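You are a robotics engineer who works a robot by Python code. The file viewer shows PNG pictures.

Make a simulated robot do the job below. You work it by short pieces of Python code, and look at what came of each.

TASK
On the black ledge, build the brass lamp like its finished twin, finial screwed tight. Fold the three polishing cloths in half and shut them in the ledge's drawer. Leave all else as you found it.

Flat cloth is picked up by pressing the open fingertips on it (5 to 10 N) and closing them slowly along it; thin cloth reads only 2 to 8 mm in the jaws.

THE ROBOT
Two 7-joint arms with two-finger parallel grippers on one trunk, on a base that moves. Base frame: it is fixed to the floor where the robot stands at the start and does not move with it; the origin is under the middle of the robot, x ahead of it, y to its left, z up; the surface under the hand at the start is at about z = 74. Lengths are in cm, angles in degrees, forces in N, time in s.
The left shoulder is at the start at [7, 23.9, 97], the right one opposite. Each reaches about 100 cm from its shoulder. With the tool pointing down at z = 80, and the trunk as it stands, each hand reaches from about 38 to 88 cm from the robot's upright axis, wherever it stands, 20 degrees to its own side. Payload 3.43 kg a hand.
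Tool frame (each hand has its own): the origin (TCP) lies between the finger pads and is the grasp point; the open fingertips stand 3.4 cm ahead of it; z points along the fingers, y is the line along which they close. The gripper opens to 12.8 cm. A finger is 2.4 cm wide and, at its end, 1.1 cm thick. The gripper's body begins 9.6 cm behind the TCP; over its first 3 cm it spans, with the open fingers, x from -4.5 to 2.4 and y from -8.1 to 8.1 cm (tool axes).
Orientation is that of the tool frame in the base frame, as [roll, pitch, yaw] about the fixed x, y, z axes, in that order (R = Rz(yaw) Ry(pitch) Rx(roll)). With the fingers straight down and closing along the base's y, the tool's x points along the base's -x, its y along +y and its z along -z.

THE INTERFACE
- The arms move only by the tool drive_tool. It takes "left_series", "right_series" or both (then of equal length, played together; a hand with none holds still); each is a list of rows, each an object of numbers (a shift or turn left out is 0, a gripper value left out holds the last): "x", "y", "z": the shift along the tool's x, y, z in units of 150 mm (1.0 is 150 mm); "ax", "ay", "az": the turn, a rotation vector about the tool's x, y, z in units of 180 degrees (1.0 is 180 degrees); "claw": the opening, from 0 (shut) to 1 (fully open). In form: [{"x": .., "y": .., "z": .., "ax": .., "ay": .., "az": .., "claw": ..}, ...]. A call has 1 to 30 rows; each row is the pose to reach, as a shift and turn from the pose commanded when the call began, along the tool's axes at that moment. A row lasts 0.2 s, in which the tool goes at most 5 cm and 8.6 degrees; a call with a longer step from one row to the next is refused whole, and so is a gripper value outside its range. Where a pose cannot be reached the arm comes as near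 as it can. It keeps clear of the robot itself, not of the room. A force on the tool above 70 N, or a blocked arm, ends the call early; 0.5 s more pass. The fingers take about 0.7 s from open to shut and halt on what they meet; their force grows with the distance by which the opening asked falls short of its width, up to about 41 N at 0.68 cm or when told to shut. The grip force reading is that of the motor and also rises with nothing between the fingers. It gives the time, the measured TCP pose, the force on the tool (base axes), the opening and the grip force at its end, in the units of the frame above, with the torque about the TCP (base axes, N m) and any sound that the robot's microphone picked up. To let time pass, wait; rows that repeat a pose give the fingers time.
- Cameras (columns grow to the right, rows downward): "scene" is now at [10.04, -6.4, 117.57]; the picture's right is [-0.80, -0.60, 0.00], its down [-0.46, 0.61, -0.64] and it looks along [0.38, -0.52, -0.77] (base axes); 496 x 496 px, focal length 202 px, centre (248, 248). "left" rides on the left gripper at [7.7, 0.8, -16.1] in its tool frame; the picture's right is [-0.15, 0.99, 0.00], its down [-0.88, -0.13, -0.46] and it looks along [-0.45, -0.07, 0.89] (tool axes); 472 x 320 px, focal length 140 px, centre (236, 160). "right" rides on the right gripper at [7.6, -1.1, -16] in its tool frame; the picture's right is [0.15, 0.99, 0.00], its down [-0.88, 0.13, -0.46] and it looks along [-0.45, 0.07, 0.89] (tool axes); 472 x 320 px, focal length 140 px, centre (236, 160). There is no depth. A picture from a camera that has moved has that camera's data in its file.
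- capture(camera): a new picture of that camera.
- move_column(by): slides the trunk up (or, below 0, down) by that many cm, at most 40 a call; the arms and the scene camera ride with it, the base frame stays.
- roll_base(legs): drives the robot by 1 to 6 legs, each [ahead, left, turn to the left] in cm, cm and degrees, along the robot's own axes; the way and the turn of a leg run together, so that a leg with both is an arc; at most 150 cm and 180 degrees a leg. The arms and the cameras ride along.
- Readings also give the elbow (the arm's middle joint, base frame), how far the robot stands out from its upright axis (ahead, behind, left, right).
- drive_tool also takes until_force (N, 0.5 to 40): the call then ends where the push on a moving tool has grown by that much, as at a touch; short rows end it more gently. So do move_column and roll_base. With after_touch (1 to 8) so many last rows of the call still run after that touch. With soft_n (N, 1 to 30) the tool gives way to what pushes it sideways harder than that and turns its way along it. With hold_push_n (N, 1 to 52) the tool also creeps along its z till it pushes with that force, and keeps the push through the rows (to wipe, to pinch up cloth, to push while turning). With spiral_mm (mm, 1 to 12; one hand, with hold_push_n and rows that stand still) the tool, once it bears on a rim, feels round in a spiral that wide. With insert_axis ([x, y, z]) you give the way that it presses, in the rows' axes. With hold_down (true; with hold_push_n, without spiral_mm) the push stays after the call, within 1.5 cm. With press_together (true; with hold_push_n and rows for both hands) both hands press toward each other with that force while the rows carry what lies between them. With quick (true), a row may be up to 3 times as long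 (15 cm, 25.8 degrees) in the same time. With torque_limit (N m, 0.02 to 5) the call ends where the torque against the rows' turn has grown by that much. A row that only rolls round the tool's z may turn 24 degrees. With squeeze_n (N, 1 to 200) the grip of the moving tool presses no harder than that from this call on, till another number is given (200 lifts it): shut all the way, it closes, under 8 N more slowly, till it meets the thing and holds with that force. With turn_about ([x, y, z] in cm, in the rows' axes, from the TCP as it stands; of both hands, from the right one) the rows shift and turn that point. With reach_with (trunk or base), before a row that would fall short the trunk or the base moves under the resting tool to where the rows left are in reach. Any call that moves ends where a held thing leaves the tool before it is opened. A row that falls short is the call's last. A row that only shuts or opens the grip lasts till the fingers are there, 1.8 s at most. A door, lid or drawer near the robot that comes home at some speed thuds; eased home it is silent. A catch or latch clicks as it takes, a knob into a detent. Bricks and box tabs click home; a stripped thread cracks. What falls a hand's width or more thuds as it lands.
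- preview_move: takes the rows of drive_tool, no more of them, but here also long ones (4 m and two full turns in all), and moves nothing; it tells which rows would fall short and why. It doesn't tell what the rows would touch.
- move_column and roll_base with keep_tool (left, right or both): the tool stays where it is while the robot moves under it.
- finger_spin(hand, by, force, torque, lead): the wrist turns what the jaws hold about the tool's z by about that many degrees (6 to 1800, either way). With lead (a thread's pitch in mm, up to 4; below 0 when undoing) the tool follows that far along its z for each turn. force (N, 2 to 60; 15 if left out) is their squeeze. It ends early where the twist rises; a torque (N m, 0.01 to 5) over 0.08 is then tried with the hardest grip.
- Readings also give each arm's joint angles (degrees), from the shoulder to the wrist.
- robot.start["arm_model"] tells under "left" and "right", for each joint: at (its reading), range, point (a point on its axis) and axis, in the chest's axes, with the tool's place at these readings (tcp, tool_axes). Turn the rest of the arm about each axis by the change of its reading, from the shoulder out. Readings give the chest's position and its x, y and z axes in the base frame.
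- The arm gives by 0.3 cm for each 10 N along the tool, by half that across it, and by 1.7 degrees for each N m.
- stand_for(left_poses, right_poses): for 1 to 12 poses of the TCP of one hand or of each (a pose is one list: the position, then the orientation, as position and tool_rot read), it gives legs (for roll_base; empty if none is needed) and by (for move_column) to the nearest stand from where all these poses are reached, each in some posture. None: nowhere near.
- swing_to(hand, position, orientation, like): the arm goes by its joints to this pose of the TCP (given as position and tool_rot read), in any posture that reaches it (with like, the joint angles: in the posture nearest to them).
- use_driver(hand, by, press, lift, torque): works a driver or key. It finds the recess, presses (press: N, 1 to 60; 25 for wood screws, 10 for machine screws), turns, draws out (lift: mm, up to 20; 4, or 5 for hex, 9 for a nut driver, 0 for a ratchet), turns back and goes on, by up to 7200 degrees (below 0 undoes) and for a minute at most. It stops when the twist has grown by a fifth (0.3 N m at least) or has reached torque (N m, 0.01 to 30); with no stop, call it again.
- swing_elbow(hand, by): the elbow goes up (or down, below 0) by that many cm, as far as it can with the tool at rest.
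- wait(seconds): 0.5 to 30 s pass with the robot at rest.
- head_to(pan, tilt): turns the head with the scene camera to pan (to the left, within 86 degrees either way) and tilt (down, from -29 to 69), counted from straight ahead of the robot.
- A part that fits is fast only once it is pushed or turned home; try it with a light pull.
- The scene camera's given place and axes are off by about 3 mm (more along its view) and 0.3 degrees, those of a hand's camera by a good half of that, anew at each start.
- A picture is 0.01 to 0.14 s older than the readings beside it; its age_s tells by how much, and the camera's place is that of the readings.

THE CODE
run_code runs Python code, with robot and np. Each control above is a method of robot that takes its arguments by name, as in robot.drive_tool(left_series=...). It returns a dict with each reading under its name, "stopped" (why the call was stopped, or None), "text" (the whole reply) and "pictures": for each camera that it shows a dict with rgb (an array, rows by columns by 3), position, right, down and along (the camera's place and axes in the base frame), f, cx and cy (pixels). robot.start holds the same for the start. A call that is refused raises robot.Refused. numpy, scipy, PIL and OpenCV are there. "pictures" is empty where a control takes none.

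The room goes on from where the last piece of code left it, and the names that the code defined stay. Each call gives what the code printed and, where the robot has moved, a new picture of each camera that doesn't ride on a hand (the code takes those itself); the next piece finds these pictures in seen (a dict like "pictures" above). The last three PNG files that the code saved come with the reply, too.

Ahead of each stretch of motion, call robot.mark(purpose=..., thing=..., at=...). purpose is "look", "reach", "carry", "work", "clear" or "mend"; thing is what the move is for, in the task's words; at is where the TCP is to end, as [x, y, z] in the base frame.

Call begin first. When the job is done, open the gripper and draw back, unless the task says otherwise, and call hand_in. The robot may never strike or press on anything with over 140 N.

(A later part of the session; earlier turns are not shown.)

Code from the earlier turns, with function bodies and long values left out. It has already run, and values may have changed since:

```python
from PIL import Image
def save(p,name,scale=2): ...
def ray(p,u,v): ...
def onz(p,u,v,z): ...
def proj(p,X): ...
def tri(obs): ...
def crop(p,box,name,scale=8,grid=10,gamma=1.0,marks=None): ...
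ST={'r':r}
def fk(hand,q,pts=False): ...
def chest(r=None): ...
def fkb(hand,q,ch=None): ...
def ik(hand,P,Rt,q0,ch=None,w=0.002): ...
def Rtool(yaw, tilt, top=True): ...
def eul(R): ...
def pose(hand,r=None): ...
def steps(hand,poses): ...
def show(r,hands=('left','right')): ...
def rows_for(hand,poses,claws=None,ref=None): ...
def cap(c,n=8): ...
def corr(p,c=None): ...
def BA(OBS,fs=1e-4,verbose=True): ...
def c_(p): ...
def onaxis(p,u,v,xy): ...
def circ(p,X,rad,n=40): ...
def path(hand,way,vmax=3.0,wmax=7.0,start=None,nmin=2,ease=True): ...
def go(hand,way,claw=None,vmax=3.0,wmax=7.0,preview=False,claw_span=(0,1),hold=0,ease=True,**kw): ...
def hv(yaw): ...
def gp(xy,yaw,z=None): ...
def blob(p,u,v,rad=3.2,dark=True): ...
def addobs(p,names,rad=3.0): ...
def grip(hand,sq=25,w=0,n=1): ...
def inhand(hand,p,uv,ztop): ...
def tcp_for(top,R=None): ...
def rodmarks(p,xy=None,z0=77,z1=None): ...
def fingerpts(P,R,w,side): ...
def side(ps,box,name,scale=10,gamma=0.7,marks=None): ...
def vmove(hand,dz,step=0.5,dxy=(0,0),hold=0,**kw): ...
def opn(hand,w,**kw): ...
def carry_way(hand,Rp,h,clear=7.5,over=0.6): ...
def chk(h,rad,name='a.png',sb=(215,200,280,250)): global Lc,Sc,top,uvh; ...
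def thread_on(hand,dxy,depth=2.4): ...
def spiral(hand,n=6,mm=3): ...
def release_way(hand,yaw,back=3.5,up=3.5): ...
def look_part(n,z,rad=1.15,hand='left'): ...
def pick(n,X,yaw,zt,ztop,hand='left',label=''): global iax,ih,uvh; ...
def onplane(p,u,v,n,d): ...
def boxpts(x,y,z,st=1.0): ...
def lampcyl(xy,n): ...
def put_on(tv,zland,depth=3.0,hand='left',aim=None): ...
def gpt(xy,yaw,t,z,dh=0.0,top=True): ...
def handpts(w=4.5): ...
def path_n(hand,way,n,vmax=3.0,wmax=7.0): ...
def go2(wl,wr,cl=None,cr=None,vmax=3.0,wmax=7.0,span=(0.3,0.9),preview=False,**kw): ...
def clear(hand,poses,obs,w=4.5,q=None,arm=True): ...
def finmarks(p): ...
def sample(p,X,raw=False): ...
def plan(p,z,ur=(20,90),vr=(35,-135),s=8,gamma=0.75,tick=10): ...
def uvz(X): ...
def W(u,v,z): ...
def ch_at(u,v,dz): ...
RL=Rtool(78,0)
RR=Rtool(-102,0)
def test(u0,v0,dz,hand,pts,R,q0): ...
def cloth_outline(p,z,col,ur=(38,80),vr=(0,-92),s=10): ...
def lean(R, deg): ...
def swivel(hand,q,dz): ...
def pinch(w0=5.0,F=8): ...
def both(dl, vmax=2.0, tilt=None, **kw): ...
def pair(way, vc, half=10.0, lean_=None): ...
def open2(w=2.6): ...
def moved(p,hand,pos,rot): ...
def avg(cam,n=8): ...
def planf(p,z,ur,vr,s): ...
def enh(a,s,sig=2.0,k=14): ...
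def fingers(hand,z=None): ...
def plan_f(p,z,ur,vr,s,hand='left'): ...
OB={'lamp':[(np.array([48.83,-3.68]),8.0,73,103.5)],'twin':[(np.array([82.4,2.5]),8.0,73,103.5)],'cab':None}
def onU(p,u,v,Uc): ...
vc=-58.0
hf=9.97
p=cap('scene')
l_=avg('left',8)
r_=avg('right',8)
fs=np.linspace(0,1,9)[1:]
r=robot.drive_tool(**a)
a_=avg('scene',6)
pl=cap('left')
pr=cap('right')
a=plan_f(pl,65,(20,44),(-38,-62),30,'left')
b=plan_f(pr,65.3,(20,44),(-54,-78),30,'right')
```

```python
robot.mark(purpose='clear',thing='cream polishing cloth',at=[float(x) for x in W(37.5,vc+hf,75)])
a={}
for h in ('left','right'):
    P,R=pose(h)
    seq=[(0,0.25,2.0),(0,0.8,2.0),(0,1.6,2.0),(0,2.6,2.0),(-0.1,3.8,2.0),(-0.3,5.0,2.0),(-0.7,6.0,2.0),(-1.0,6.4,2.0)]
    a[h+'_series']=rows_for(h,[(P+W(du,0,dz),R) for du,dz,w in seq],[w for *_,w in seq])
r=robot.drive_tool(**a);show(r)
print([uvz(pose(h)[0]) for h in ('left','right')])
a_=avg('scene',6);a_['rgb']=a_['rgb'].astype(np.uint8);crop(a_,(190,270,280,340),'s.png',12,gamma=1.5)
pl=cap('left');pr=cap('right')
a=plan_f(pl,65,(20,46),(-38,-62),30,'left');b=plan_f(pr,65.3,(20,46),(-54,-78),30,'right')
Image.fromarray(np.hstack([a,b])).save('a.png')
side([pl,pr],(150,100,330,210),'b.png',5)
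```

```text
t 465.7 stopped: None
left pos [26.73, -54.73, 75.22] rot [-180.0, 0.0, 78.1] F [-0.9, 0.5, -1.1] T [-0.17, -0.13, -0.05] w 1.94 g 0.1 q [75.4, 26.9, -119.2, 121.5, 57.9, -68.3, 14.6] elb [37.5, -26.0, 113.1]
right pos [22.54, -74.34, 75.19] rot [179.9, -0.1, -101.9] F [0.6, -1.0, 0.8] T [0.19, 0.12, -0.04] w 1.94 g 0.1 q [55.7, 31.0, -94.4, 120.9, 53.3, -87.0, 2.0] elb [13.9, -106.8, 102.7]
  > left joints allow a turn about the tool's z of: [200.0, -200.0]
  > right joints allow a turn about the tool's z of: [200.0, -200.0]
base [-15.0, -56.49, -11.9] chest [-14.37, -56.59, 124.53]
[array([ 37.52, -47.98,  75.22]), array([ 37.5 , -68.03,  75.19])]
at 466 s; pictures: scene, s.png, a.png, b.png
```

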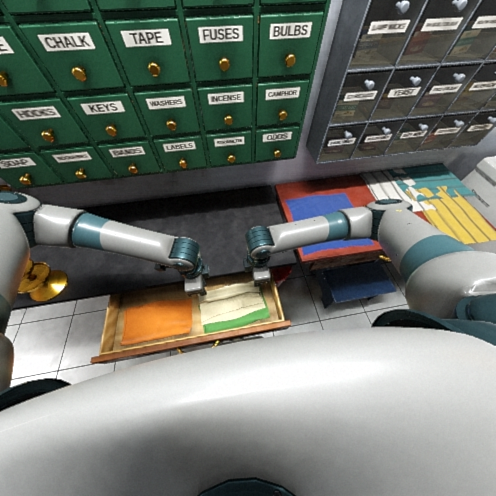

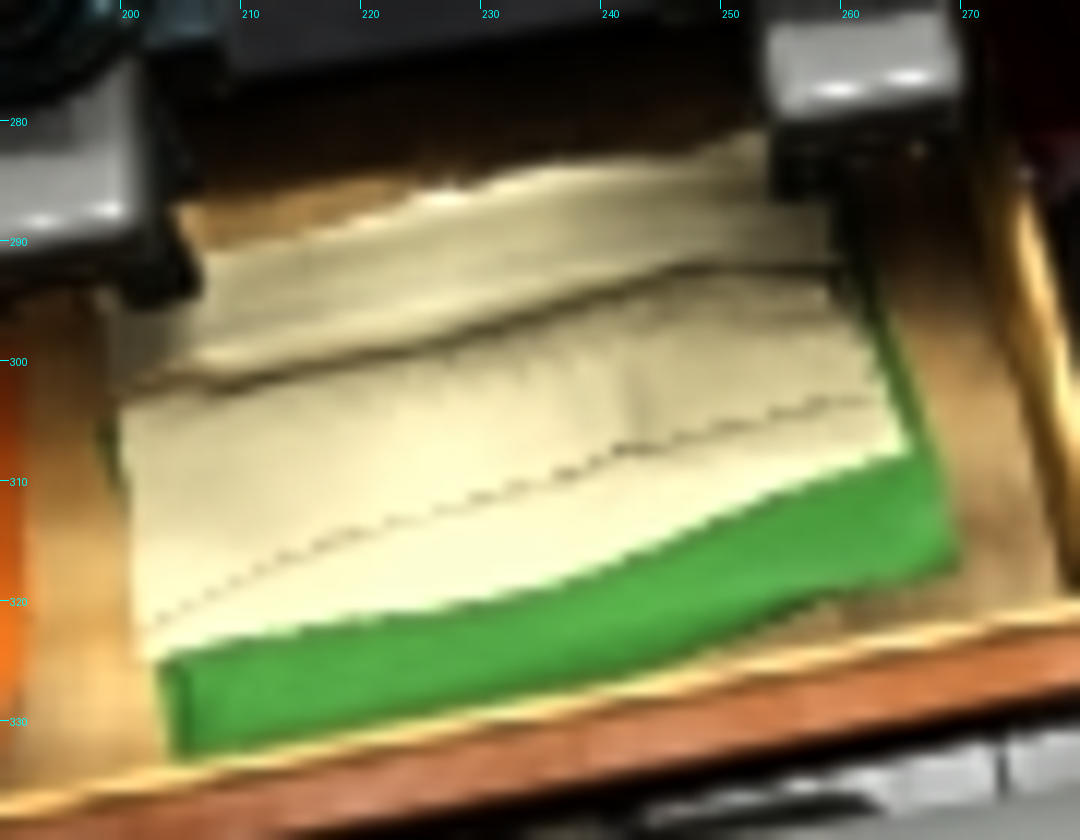

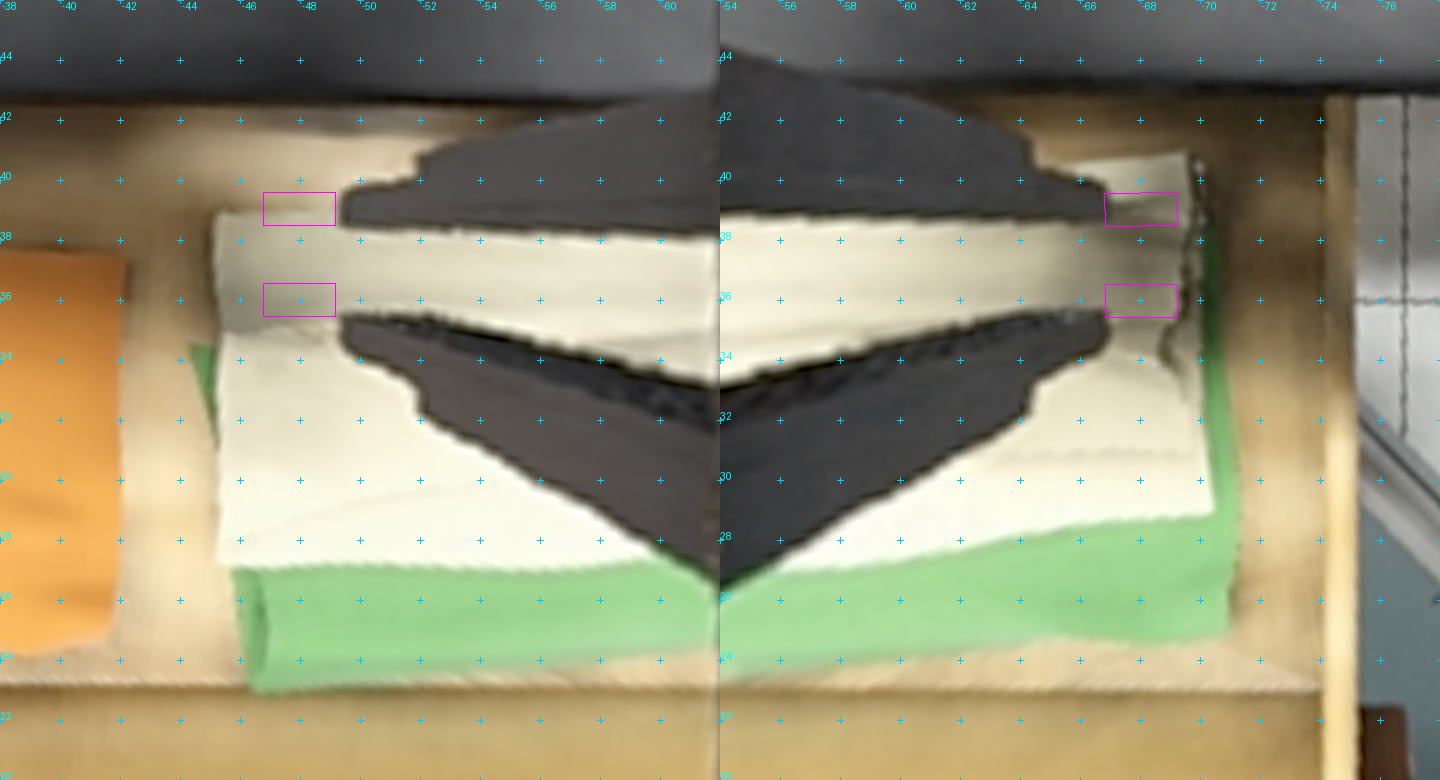

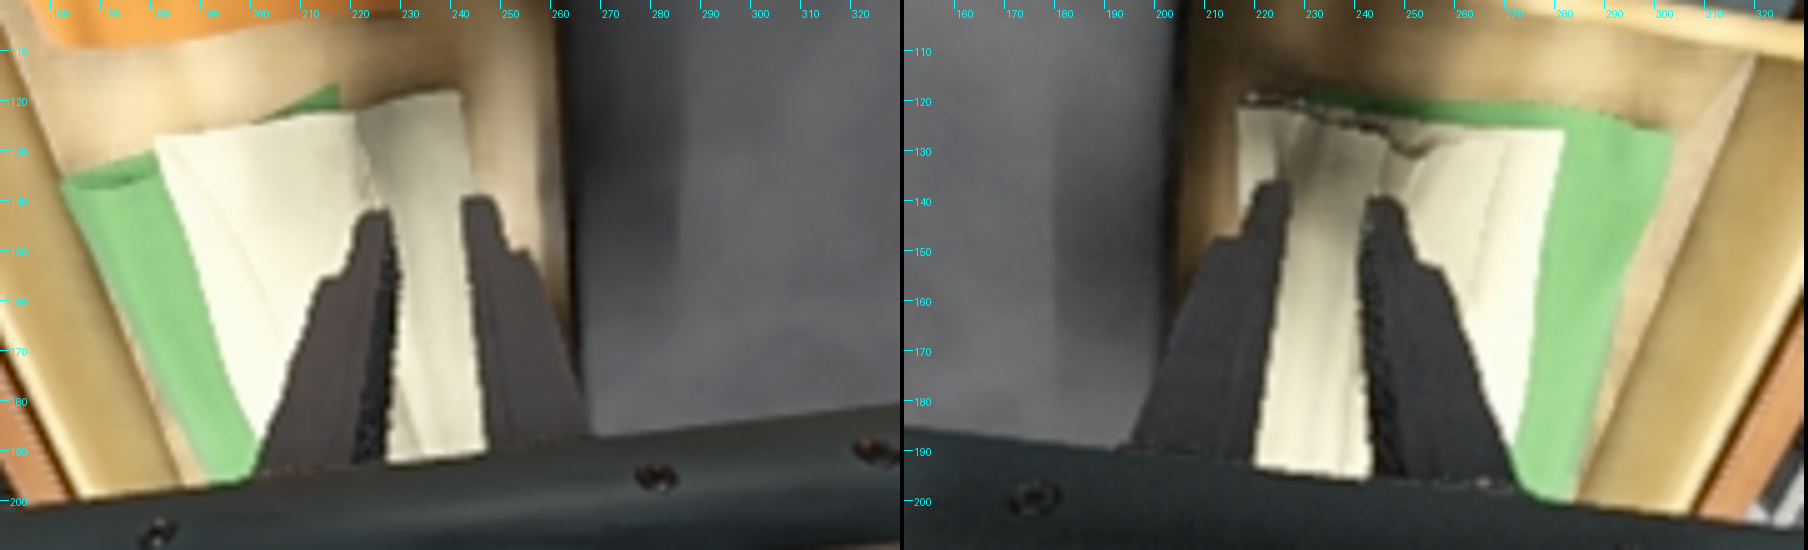

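```python
robot.mark(purpose='mend',thing='smooth the cream cloth\'s fold',at=[float(x) for x in W(37.4,-49.3,69.15)])
wl=[(W(34,-49,73),RL),(W(32.9,-49.3,70.6),RL),(W(33.5,-49.3,69.25),RL),(W(35.5,-49.3,69.15),RL),(W(37.4,-49.3,69.15),RL)]
wr=[(W(34.2,-66.8,73),RR),(W(33.2,-66.4,70.6),RR),(W(33.9,-66.4,69.3),RR),(W(36.6,-66.4,69.2),RR),(W(39.3,-66.4,69.15),RR)]
go2(wl,wr,cl=0,cr=0,vmax=0.8,span=(0.02,0.35),preview=True)
r=go2(wl,wr,cl=0,cr=0,vmax=0.8,span=(0.02,0.35))
print([uvz(pose(h)[0]) for h in ('left','right')])
a_=avg('scene',6);a_['rgb']=a_['rgb'].astype(np.uint8);crop(a_,(190,270,280,340),'s.png',12,gamma=1.5)
pl=cap('left');pr=cap('right')
a=plan_f(pl,65,(20,46),(-38,-62),30,'left');b=plan_f(pr,65.3,(20,46),(-54,-78),30,'right')
Image.fromarray(np.hstack([a,b])).save('a.png')
side([pl,pr],(150,100,330,210),'b.png',5)
```

```text
20 every row is in reach
t 470.2 stopped: None
left pos [26.27, -55.99, 69.16] rot [179.9, 0.1, 78.1] F [-0.7, 0.0, -1.0] T [-0.06, -0.1, -0.06] w 0.0 g 32.0 q [70.0, 23.4, -121.7, 113.8, 53.5, -64.5, 14.5] elb [36.6, -28.2, 109.2]
right pos [24.64, -73.08, 69.12] rot [-179.9, -0.1, -101.9] F [0.0, -0.5, 0.8] T [0.08, 0.01, -0.02] w 0.0 g 31.9 q [52.6, 27.3, -96.7, 110.3, 49.8, -81.0, -1.9] elb [14.0, -104.3, 100.3]
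  > left joints allow a turn about the tool's z of: [200.0, -240.0]
  > right joints allow a turn about the tool's z of: [240.0, -200.0]
base [-15.0, -56.49, -11.9] chest [-14.37, -56.58, 124.6]
[array([ 37.34, -49.3 ,  69.16]), array([ 39.3 , -66.36,  69.12])]
at 470 s; pictures: scene, s.png, a.png, b.png
```

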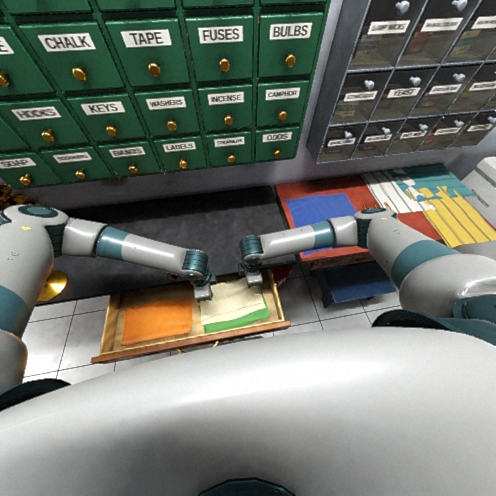

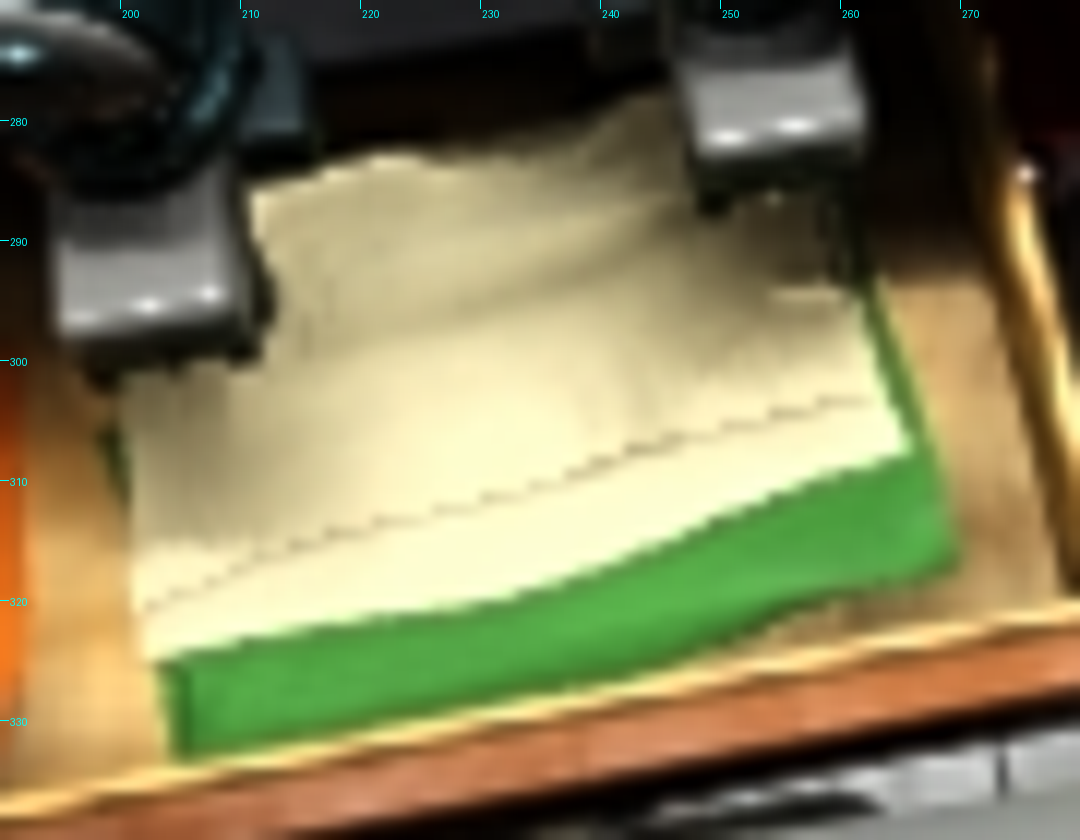

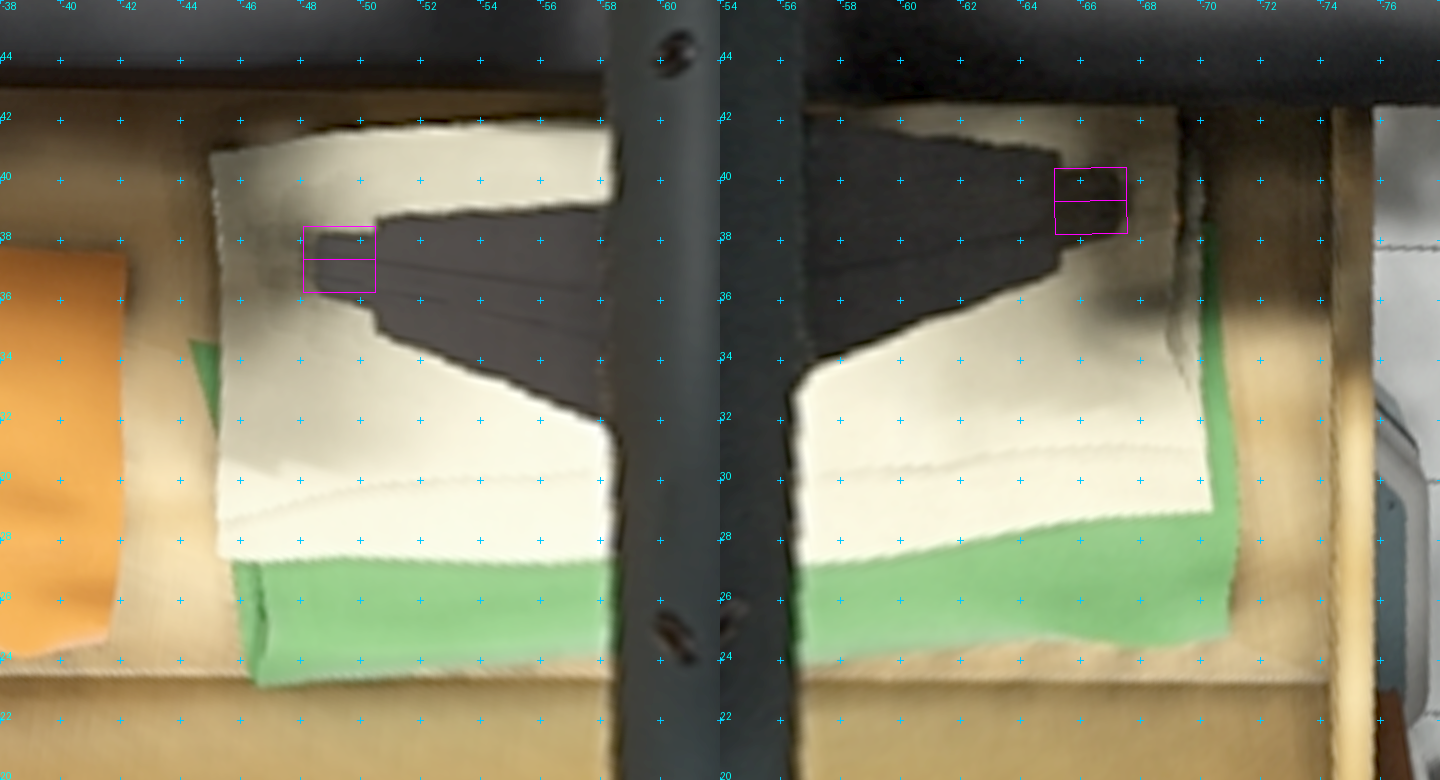

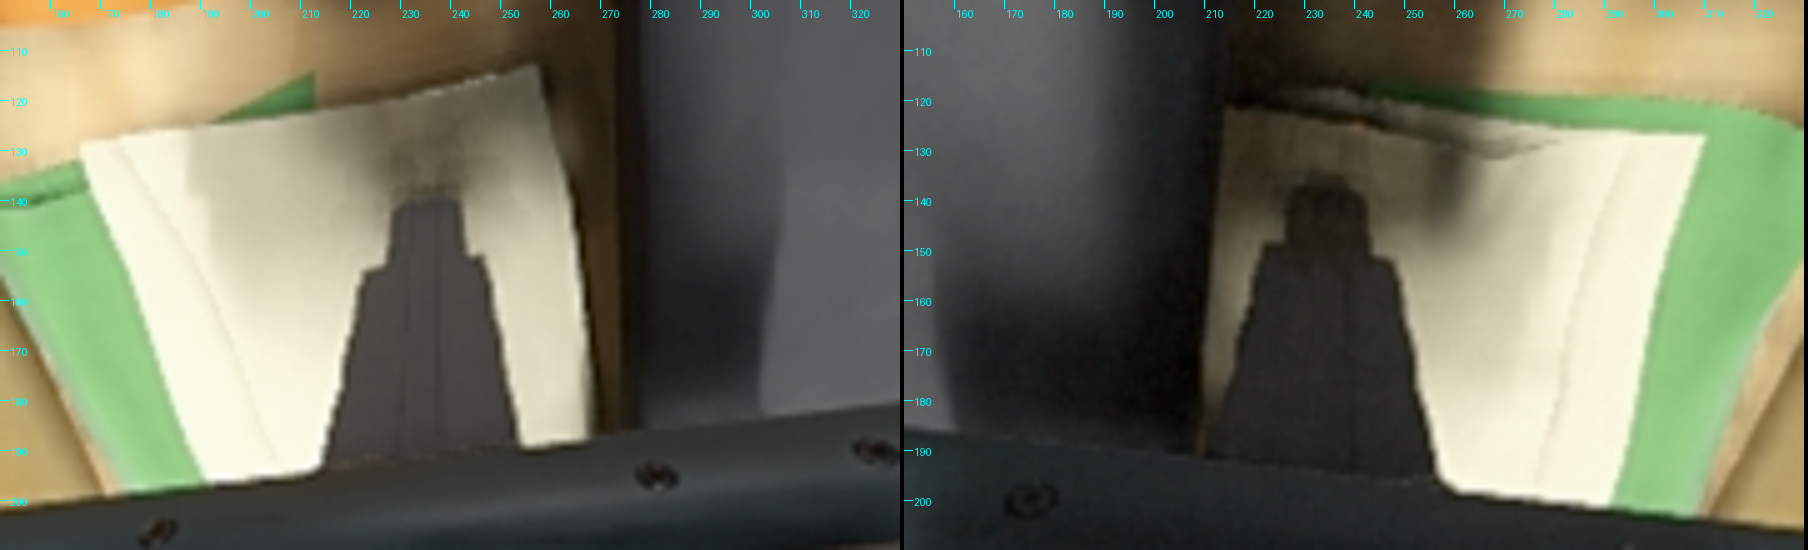

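```python
wl=[(W(37.2,-49.1,73.5),RL),(W(36.5,-43,80),RL),(W(36,-32,85),RL),(W(36,-25,86),RL)]
wr=[(W(38.8,-66.2,73.5),RR),(W(33,-62,78),RR),(W(22,-51,78),RR),(W(15,-45,76),RR),(W(14.2,-44.2,72),RR)]
go2(wl,wr,cl=5,vmax=2.4,span=(0.3,0.9),preview=True)
print(clear('left',path('left',wl)[0],OB,w=5))
go2(wl,wr+[(W(14.2,-44.2,68.3),RR),(W(37.5,-44.2,68.3),RR)],vmax=3.5,preview=True)
ps=path('right',wr+[(W(14.2,-44.2,68.3),RR),(W(37.5,-44.2,68.3),RR)])[0]
print(clear('right',ps,OB,w=0))
q=ST['r']['right_joint angles']
for P,R in ps[::3]:
    q,e=ik('right',P,R,q);o=fkb('right',q)[2];print(np.round(uvz(P),1),np.round(q),'elb',np.round(uvz(o[3])),'wr',np.round(uvz(o[5])))
```

```text
20 every row is in reach
({'lamp': 12.2, 'twin': 38.4, 'cab': 17.4}, np.float64(0.0), array([  95.,   65., -127.,  135.,   67.,  -66.,  -15.]))
22 every row is in reach
({'lamp': 37.7, 'twin': 61.3, 'cab': 22.3}, np.float64(0.0), array([ 52.,  -2., -98.,  88.,  52., -83.,   4.]))
[ 39.3 -66.4  70.3] [ 53.  28. -96. 111.  51. -82.  -2.] elb [ 36. -99. 101.] wr [ 39. -66.  94.]
[ 36.3 -64.5  76.6] [ 56.  26. -94. 121.  54. -90.   6.] elb [ 37. -98. 102.] wr [ 36. -65. 100.]
[ 29.8 -59.1  78. ] [ 53.  17. -96. 126.  52. -97.  18.] elb [ 38. -92.  99.] wr [ 30. -59. 102.]
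[ 23.8 -52.7  78. ] [  49.    6.  -98.  125.   49. -103.   27.] elb [ 36. -84.  96.] wr [ 24. -53. 102.]
[ 16.9 -46.6  77.1] [  43.   -5. -102.  120.   45. -107.   33.] elb [ 33. -75.  93.] wr [ 17. -47. 101.]
[ 14.2 -44.2  70.7] [  39.   -7. -108.  111.   39. -100.   31.] elb [ 30. -74.  91.] wr [ 14. -44.  94.]
[ 15.8 -44.2  68.3] [  39.   -6. -109.  107.   39.  -96.   28.] elb [ 30. -75.  91.] wr [ 16. -44.  92.]
[ 23.6 -44.2  68.3] [  44.   -3. -104.  102.   43.  -91.   21.] elb [ 33. -77.  94.] wr [ 24. -44.  92.]
[ 35.7 -44.2  68.3] [ 50.  -2. -98.  90.  50. -85.   6.] elb [ 37. -78.  97.] wr [ 36. -44.  92.]
at 470 s; pictures: scene
```

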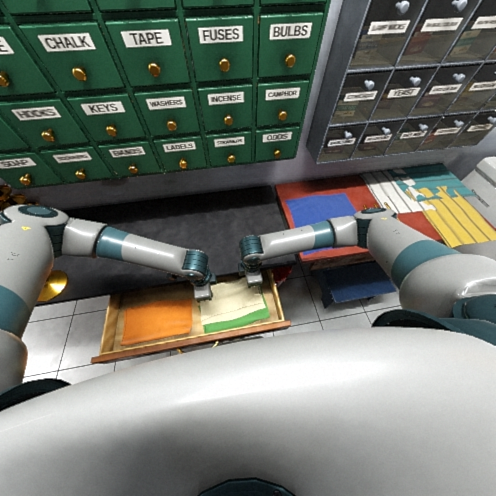

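```python
robot.mark(purpose='clear',thing='cream polishing cloth',at=[float(x) for x in W(36,-25,86)])
wr1=[(W(39.0,-66.3,72.5),RR),(W(37,-65.5,76.5),RR),(W(33,-63.5,78),RR)]
r=go2(wl,wr1,cl=5,vmax=2.6,span=(0.3,0.9))
print([uvz(pose(h)[0]) for h in ('left','right')])
a_=avg('scene',6);a_['rgb']=a_['rgb'].astype(np.uint8);crop(a_,(85,255,300,370),'s.png',7,gamma=1.1)
pl=cap('left');pr=cap('right')
a=plan(pl,64.8,(14,46),(-8,-50),22,0.9,2);b=plan(pr,65.3,(14,46),(-42,-78),22,1.1,2)
Image.fromarray(np.hstack([a,b])).save('a.png')
side([pl,pr],(100,20,370,220),'b.png',3)
```

```text
t 474.8 stopped: None
left pos [30.11, -32.05, 86.04] rot [-179.9, -0.1, 77.9] F [-0.8, -0.4, -1.0] T [0.02, -0.12, -0.03] w 4.99 g 0.0 q [90.8, 66.1, -121.4, 135.6, 67.2, -69.0, -16.3] elb [24.5, -1.5, 123.1]
right pos [19.07, -68.92, 78.05] rot [-179.9, -0.2, -101.9] F [0.5, -0.8, 0.7] T [0.15, 0.1, -0.01] w 0.0 g 31.8 q [55.9, 24.3, -95.2, 126.7, 53.3, -93.7, 12.5] elb [16.5, -102.6, 101.6]
  > left joints allow a turn about the tool's z of: [160.0, -190.0]
  > right joints allow a turn about the tool's z of: [180.0, -220.0]
base [-15.0, -56.49, -11.9] chest [-14.4, -56.42, 124.52]
[array([ 36.12, -25.09,  86.04]), array([ 32.98, -63.45,  78.05])]
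at 475 s; pictures: scene, s.png, a.png, b.png
```

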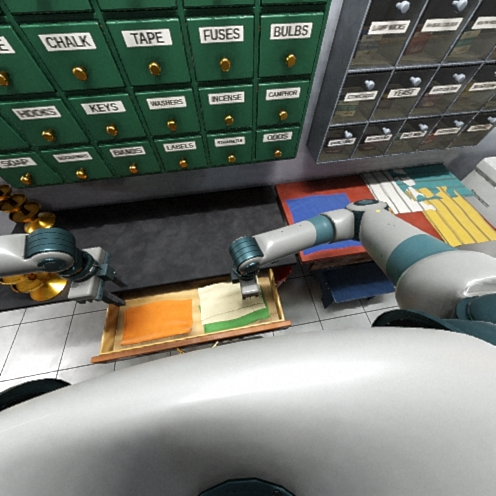

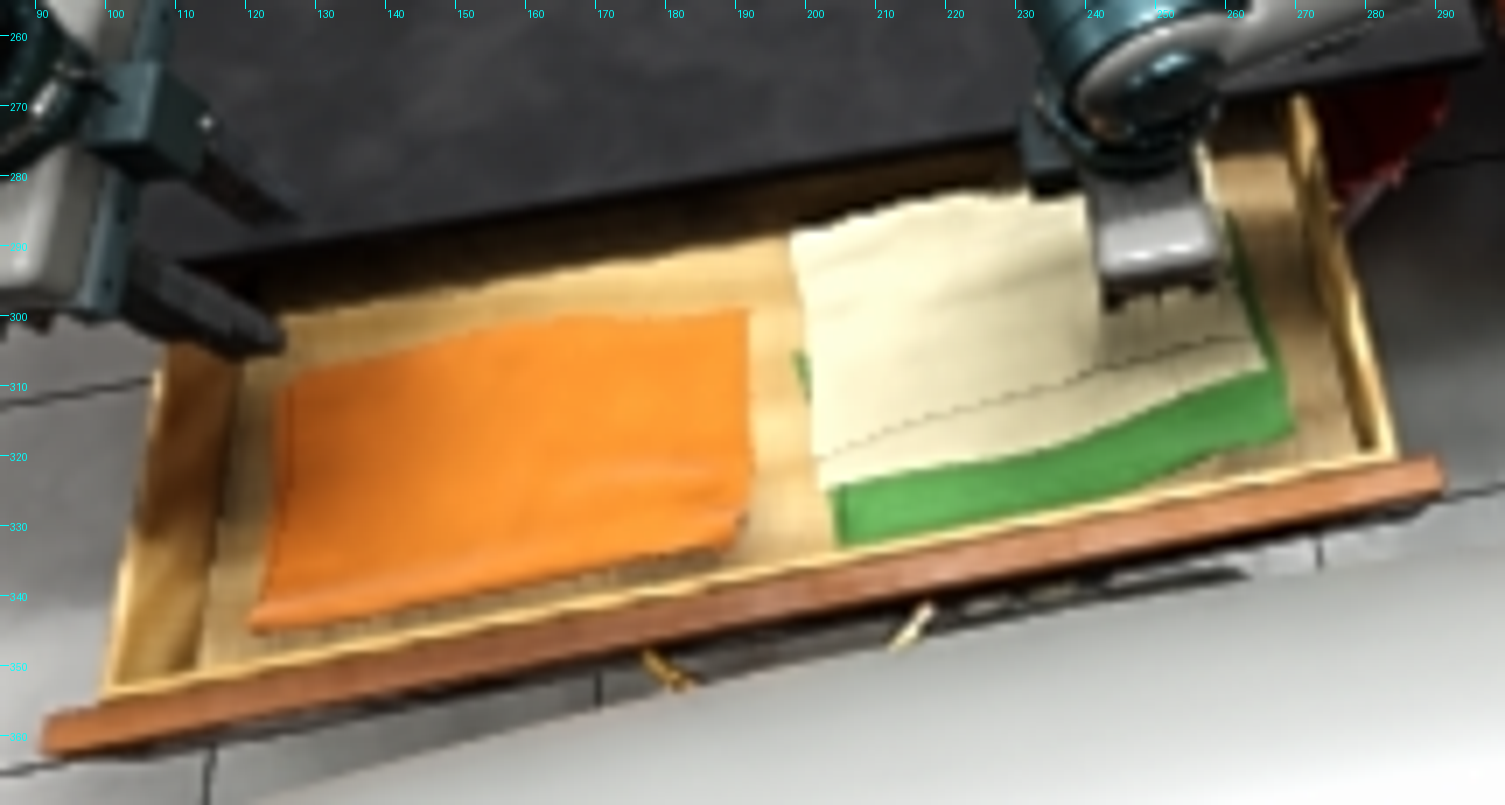

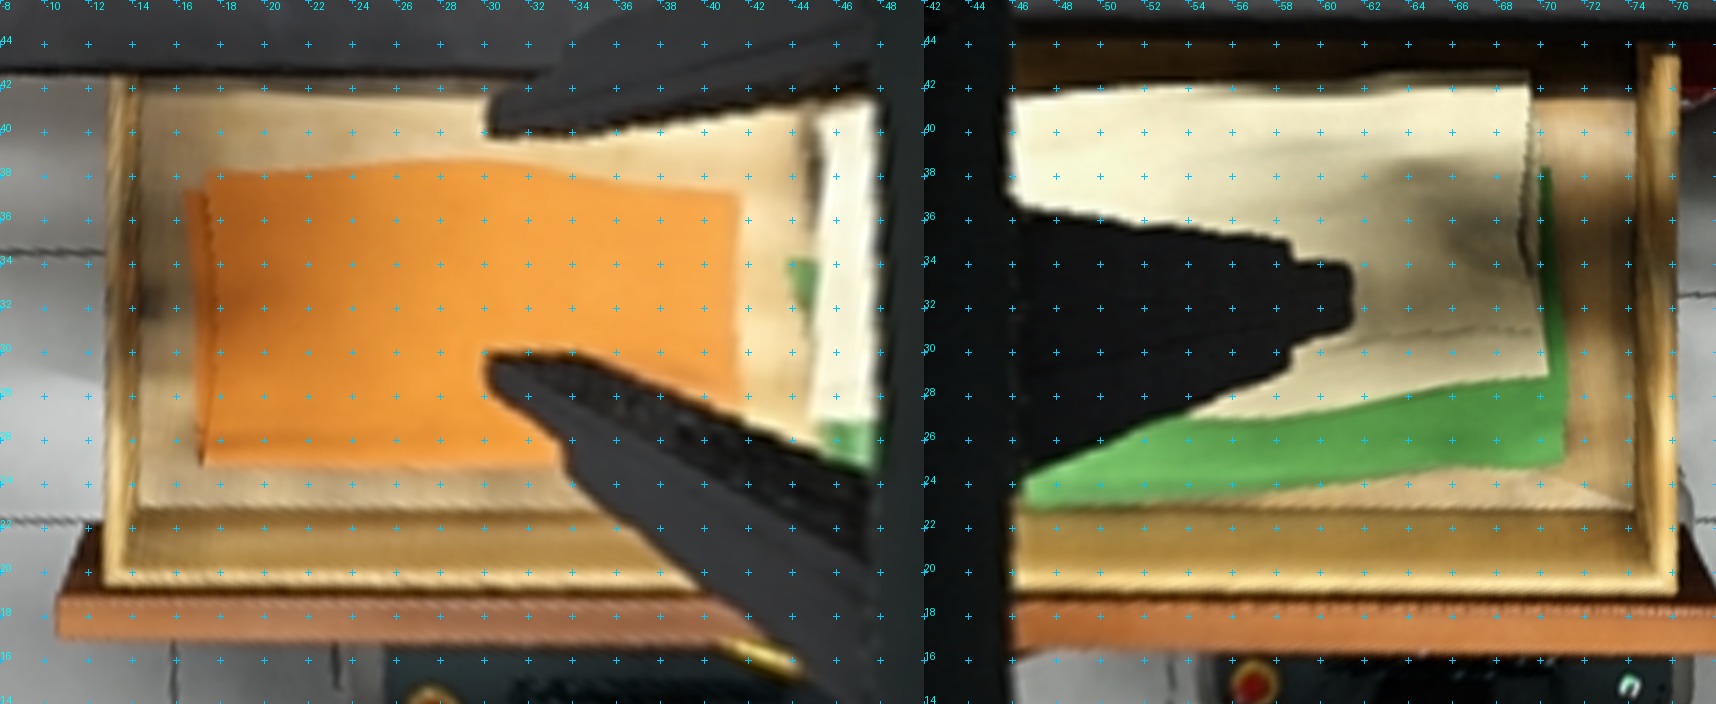

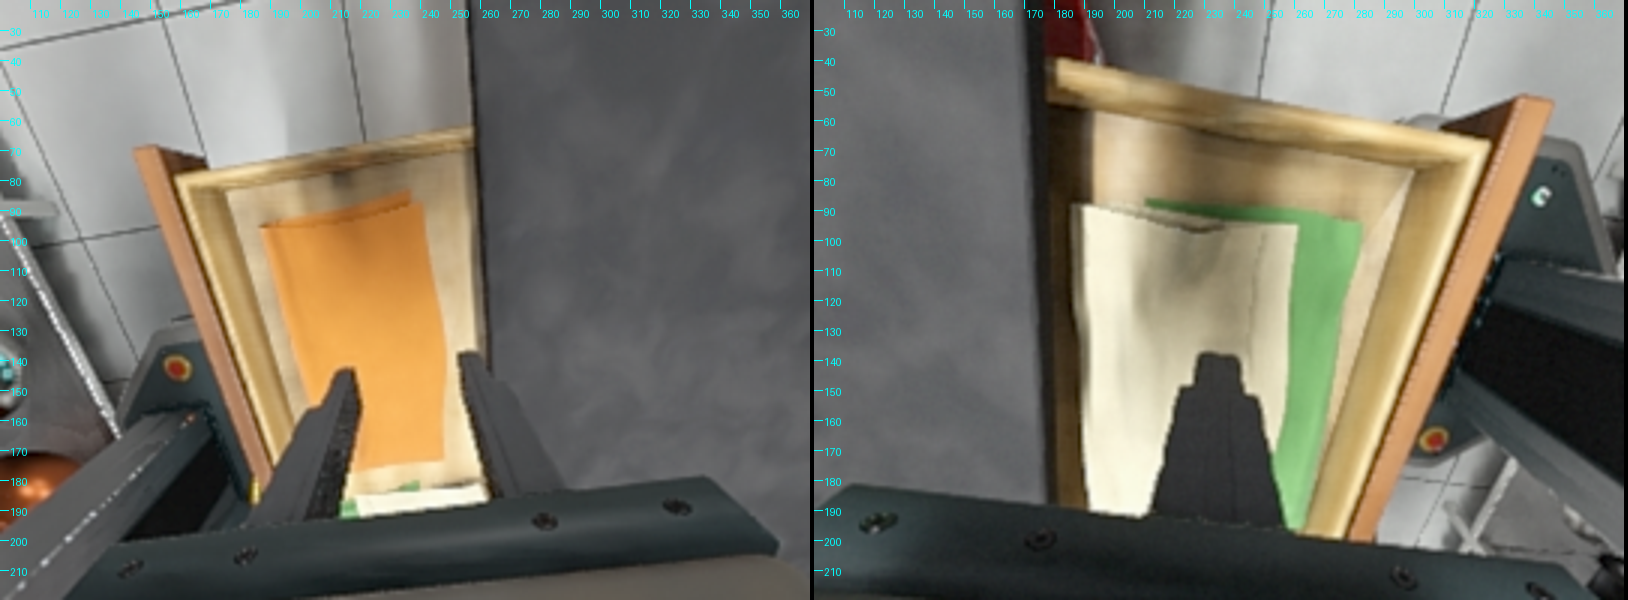

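```python
robot.mark(purpose='reach',thing='the ledge\'s drawer (handle)',at=[float(x) for x in W(14.3,-44.2,68.3)])
way=[(W(22,-52,78),RR),(W(15.2,-45.2,76),RR),(W(14.2,-44.2,72),RR),(W(14.3,-44.2,68.4),RR)]
go('right',way,vmax=2.6,preview=True)
r=go('right',way,vmax=2.6)
print(uvz(pose('right')[0]))
pr=cap('right')
Image.fromarray(plan_f(pr,66.6,(8,30),(-32,-62),30,'right')).save('a.png')
crop(pr,(100,40,370,220),'b.png',4)
```

```text
15 [2.92 0.04] every row is in reach
t 478.3 stopped: None
right pos [4.87, -46.19, 68.53] rot [-179.8, 0.2, -102.4] F [0.3, -0.7, 0.3] T [0.11, 0.06, 0.0] w 0.0 g 31.6 q [42.0, -7.9, -113.4, 108.1, 40.5, -93.7, 34.8] elb [15.4, -78.4, 92.5]
  > right joints allow a turn about the tool's z of: [180.0, -230.0]
base [-15.0, -56.49, -11.9] chest [-14.44, -56.29, 124.57]
[ 14.37 -44.17  68.53]
at 478 s; pictures: scene, a.png, b.png
```

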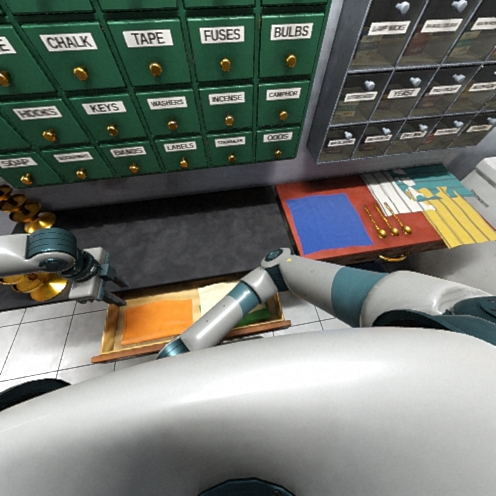

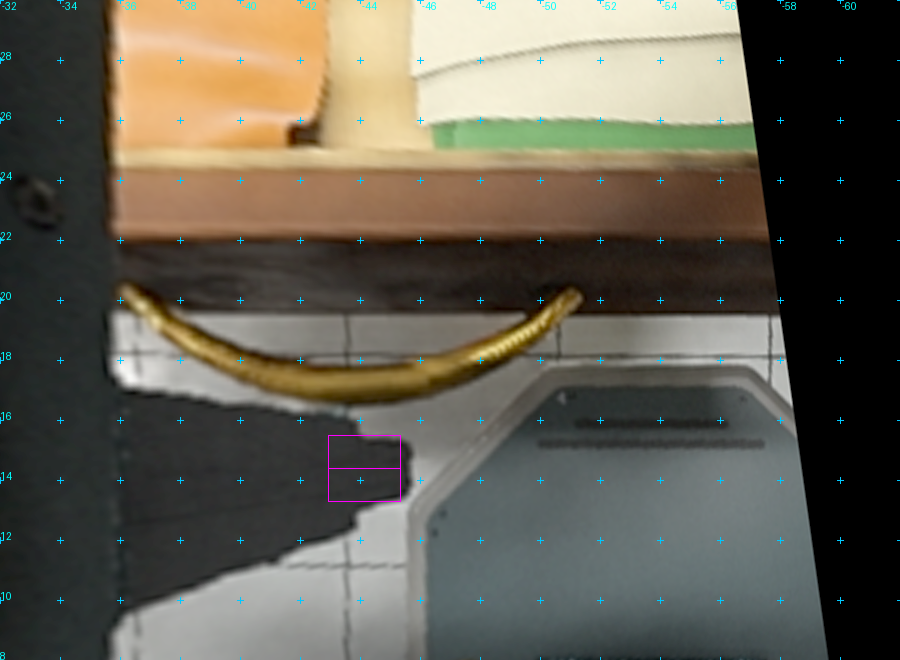

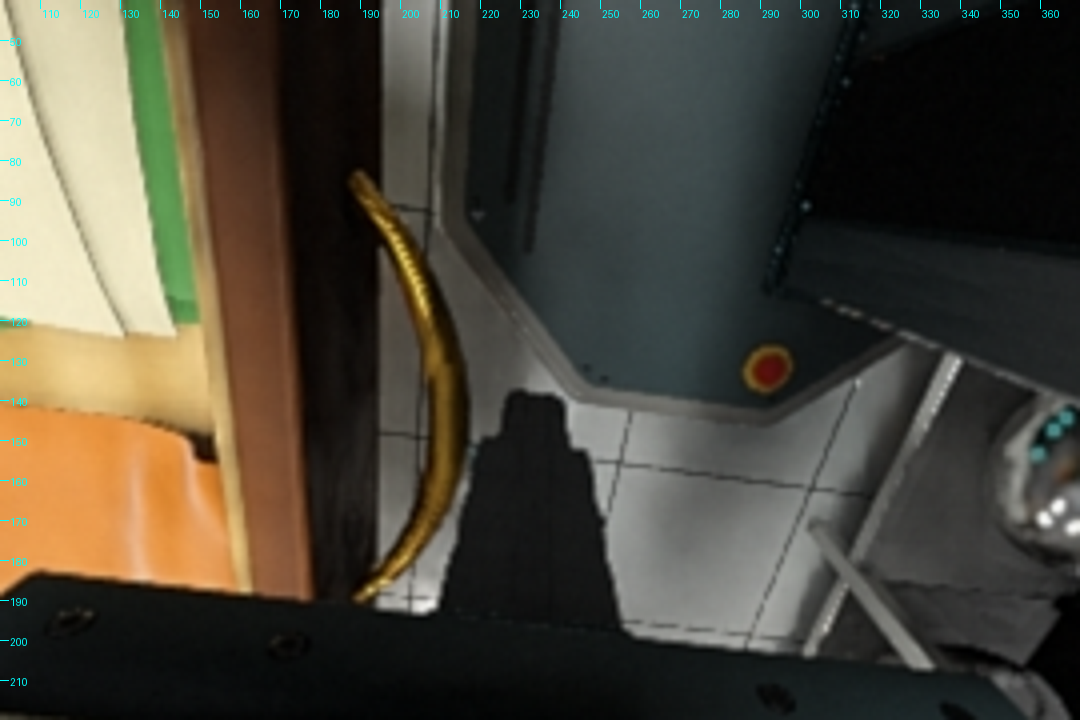

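```python
robot.mark(purpose='work',thing='shut the ledge\'s drawer',at=[float(x) for x in W(37.3,-44.0,68.4)])
us=[14.7,15.1,15.5,16.0,16.7,17.7,19.0,20.5,22,23.5,25,26.5,28,29.5,31,32.3,33.4,34.2,34.8,35.2]
rows=rows_for('right',[(W(u,-44.0,68.4),RR) for u in us])
print(robot.preview_move(right_series=rows)['text'])
r=robot.drive_tool(right_series=rows);show(r,('right',))
print(uvz(pose('right')[0]))
pr=cap('right');pl=cap('left')
Image.fromarray(plan_f(pr,66.6,(28,50),(-32,-62),30,'right')).save('a.png')
side([pl,pr],(100,20,370,220),'b.png',3)
```

```text
every row is in reach
t 482.8 stopped: None
right pos [25.28, -50.3, 68.32] rot [179.6, 0.2, -101.9] F [-2.5, -2.5, 0.1] T [0.26, -0.01, -0.04] w 0.0 g 32.1 q [53.8, -2.6, -102.6, 90.5, 53.5, -81.4, 9.8] elb [21.3, -83.4, 98.9]
  > right joints allow a turn about the tool's z of: [180.0, -200.0]
base [-15.0, -56.49, -11.9] chest [-14.39, -56.33, 124.6]
[ 35.19 -43.94  68.32]
at 483 s; pictures: scene, a.png, b.png
```

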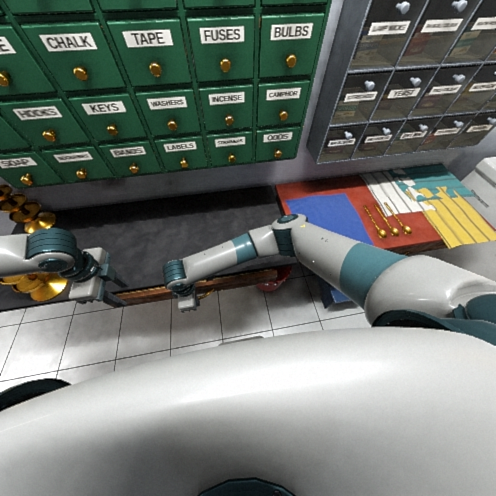

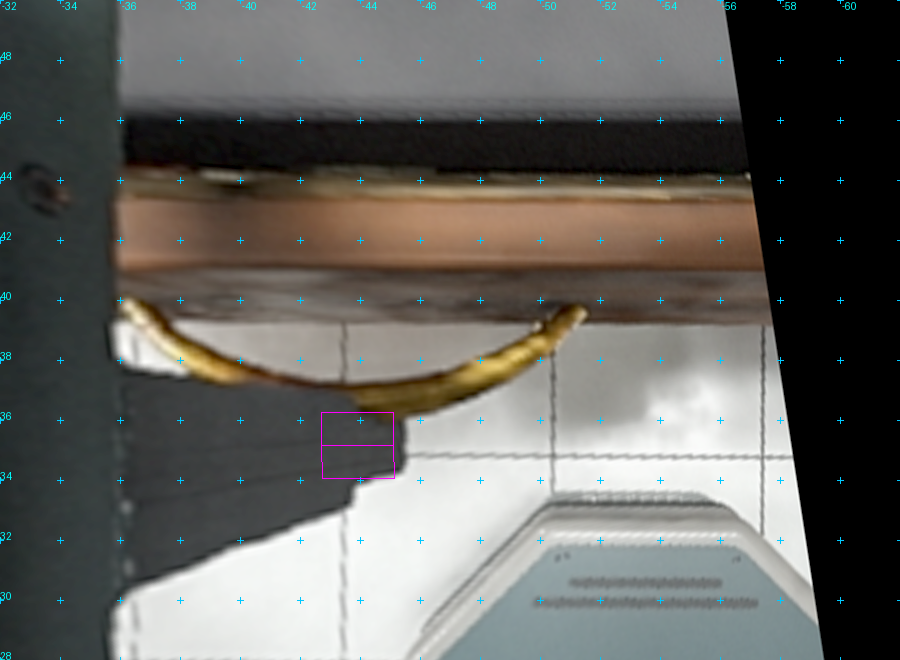

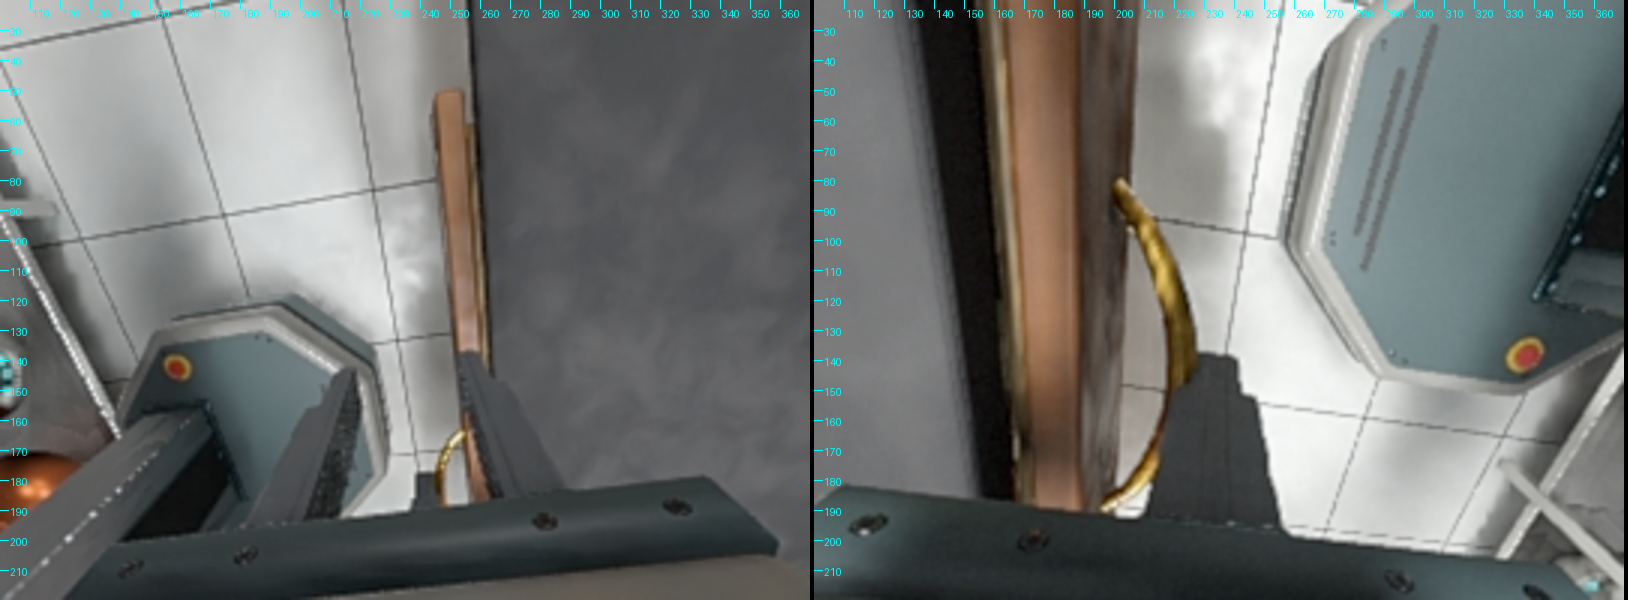

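```python
us=[35.6,36.0,36.4,36.7,37.0,37.2,37.4,37.6,37.75,37.9,38.05,38.2,38.35,38.5]
rows=rows_for('right',[(W(u,-44.0,68.4),RR) for u in us])
r=robot.drive_tool(right_series=rows,until_force=8);show(r,('right',))
print(uvz(pose('right')[0]))
pr=cap('right');pl=cap('left')
Image.fromarray(plan_f(pr,66.6,(28,50),(-32,-62),30,'right')).save('a.png')
side([pl,pr],(100,20,370,220),'b.png',3)
```

```text
t 485.9 stopped: stopped in row 13 (right hand): the force on the tool changed by as much as was asked; the commanded pose now lies on the row's line, as far along as the tool got
right pos [27.69, -50.87, 68.38] rot [179.5, -0.1, -102.0] F [-2.0, 1.9, 0.4] T [-0.22, 0.2, -0.02] w 0.0 g 31.8 q [54.7, -2.7, -101.4, 87.4, 55.0, -80.6, 6.5] elb [21.8, -83.5, 99.5]
  > right joints allow a turn about the tool's z of: [180.0, -190.0]
  > heard: click
  > stopped in row 13 (right hand): the force on the tool changed by as much as was asked; the commanded pose now lies on the row's line, as far along as the tool got
base [-15.0, -56.49, -11.9] chest [-14.37, -56.32, 124.6]
[ 37.66 -44.    68.38]
at 486 s; pictures: scene, a.png, b.png
```

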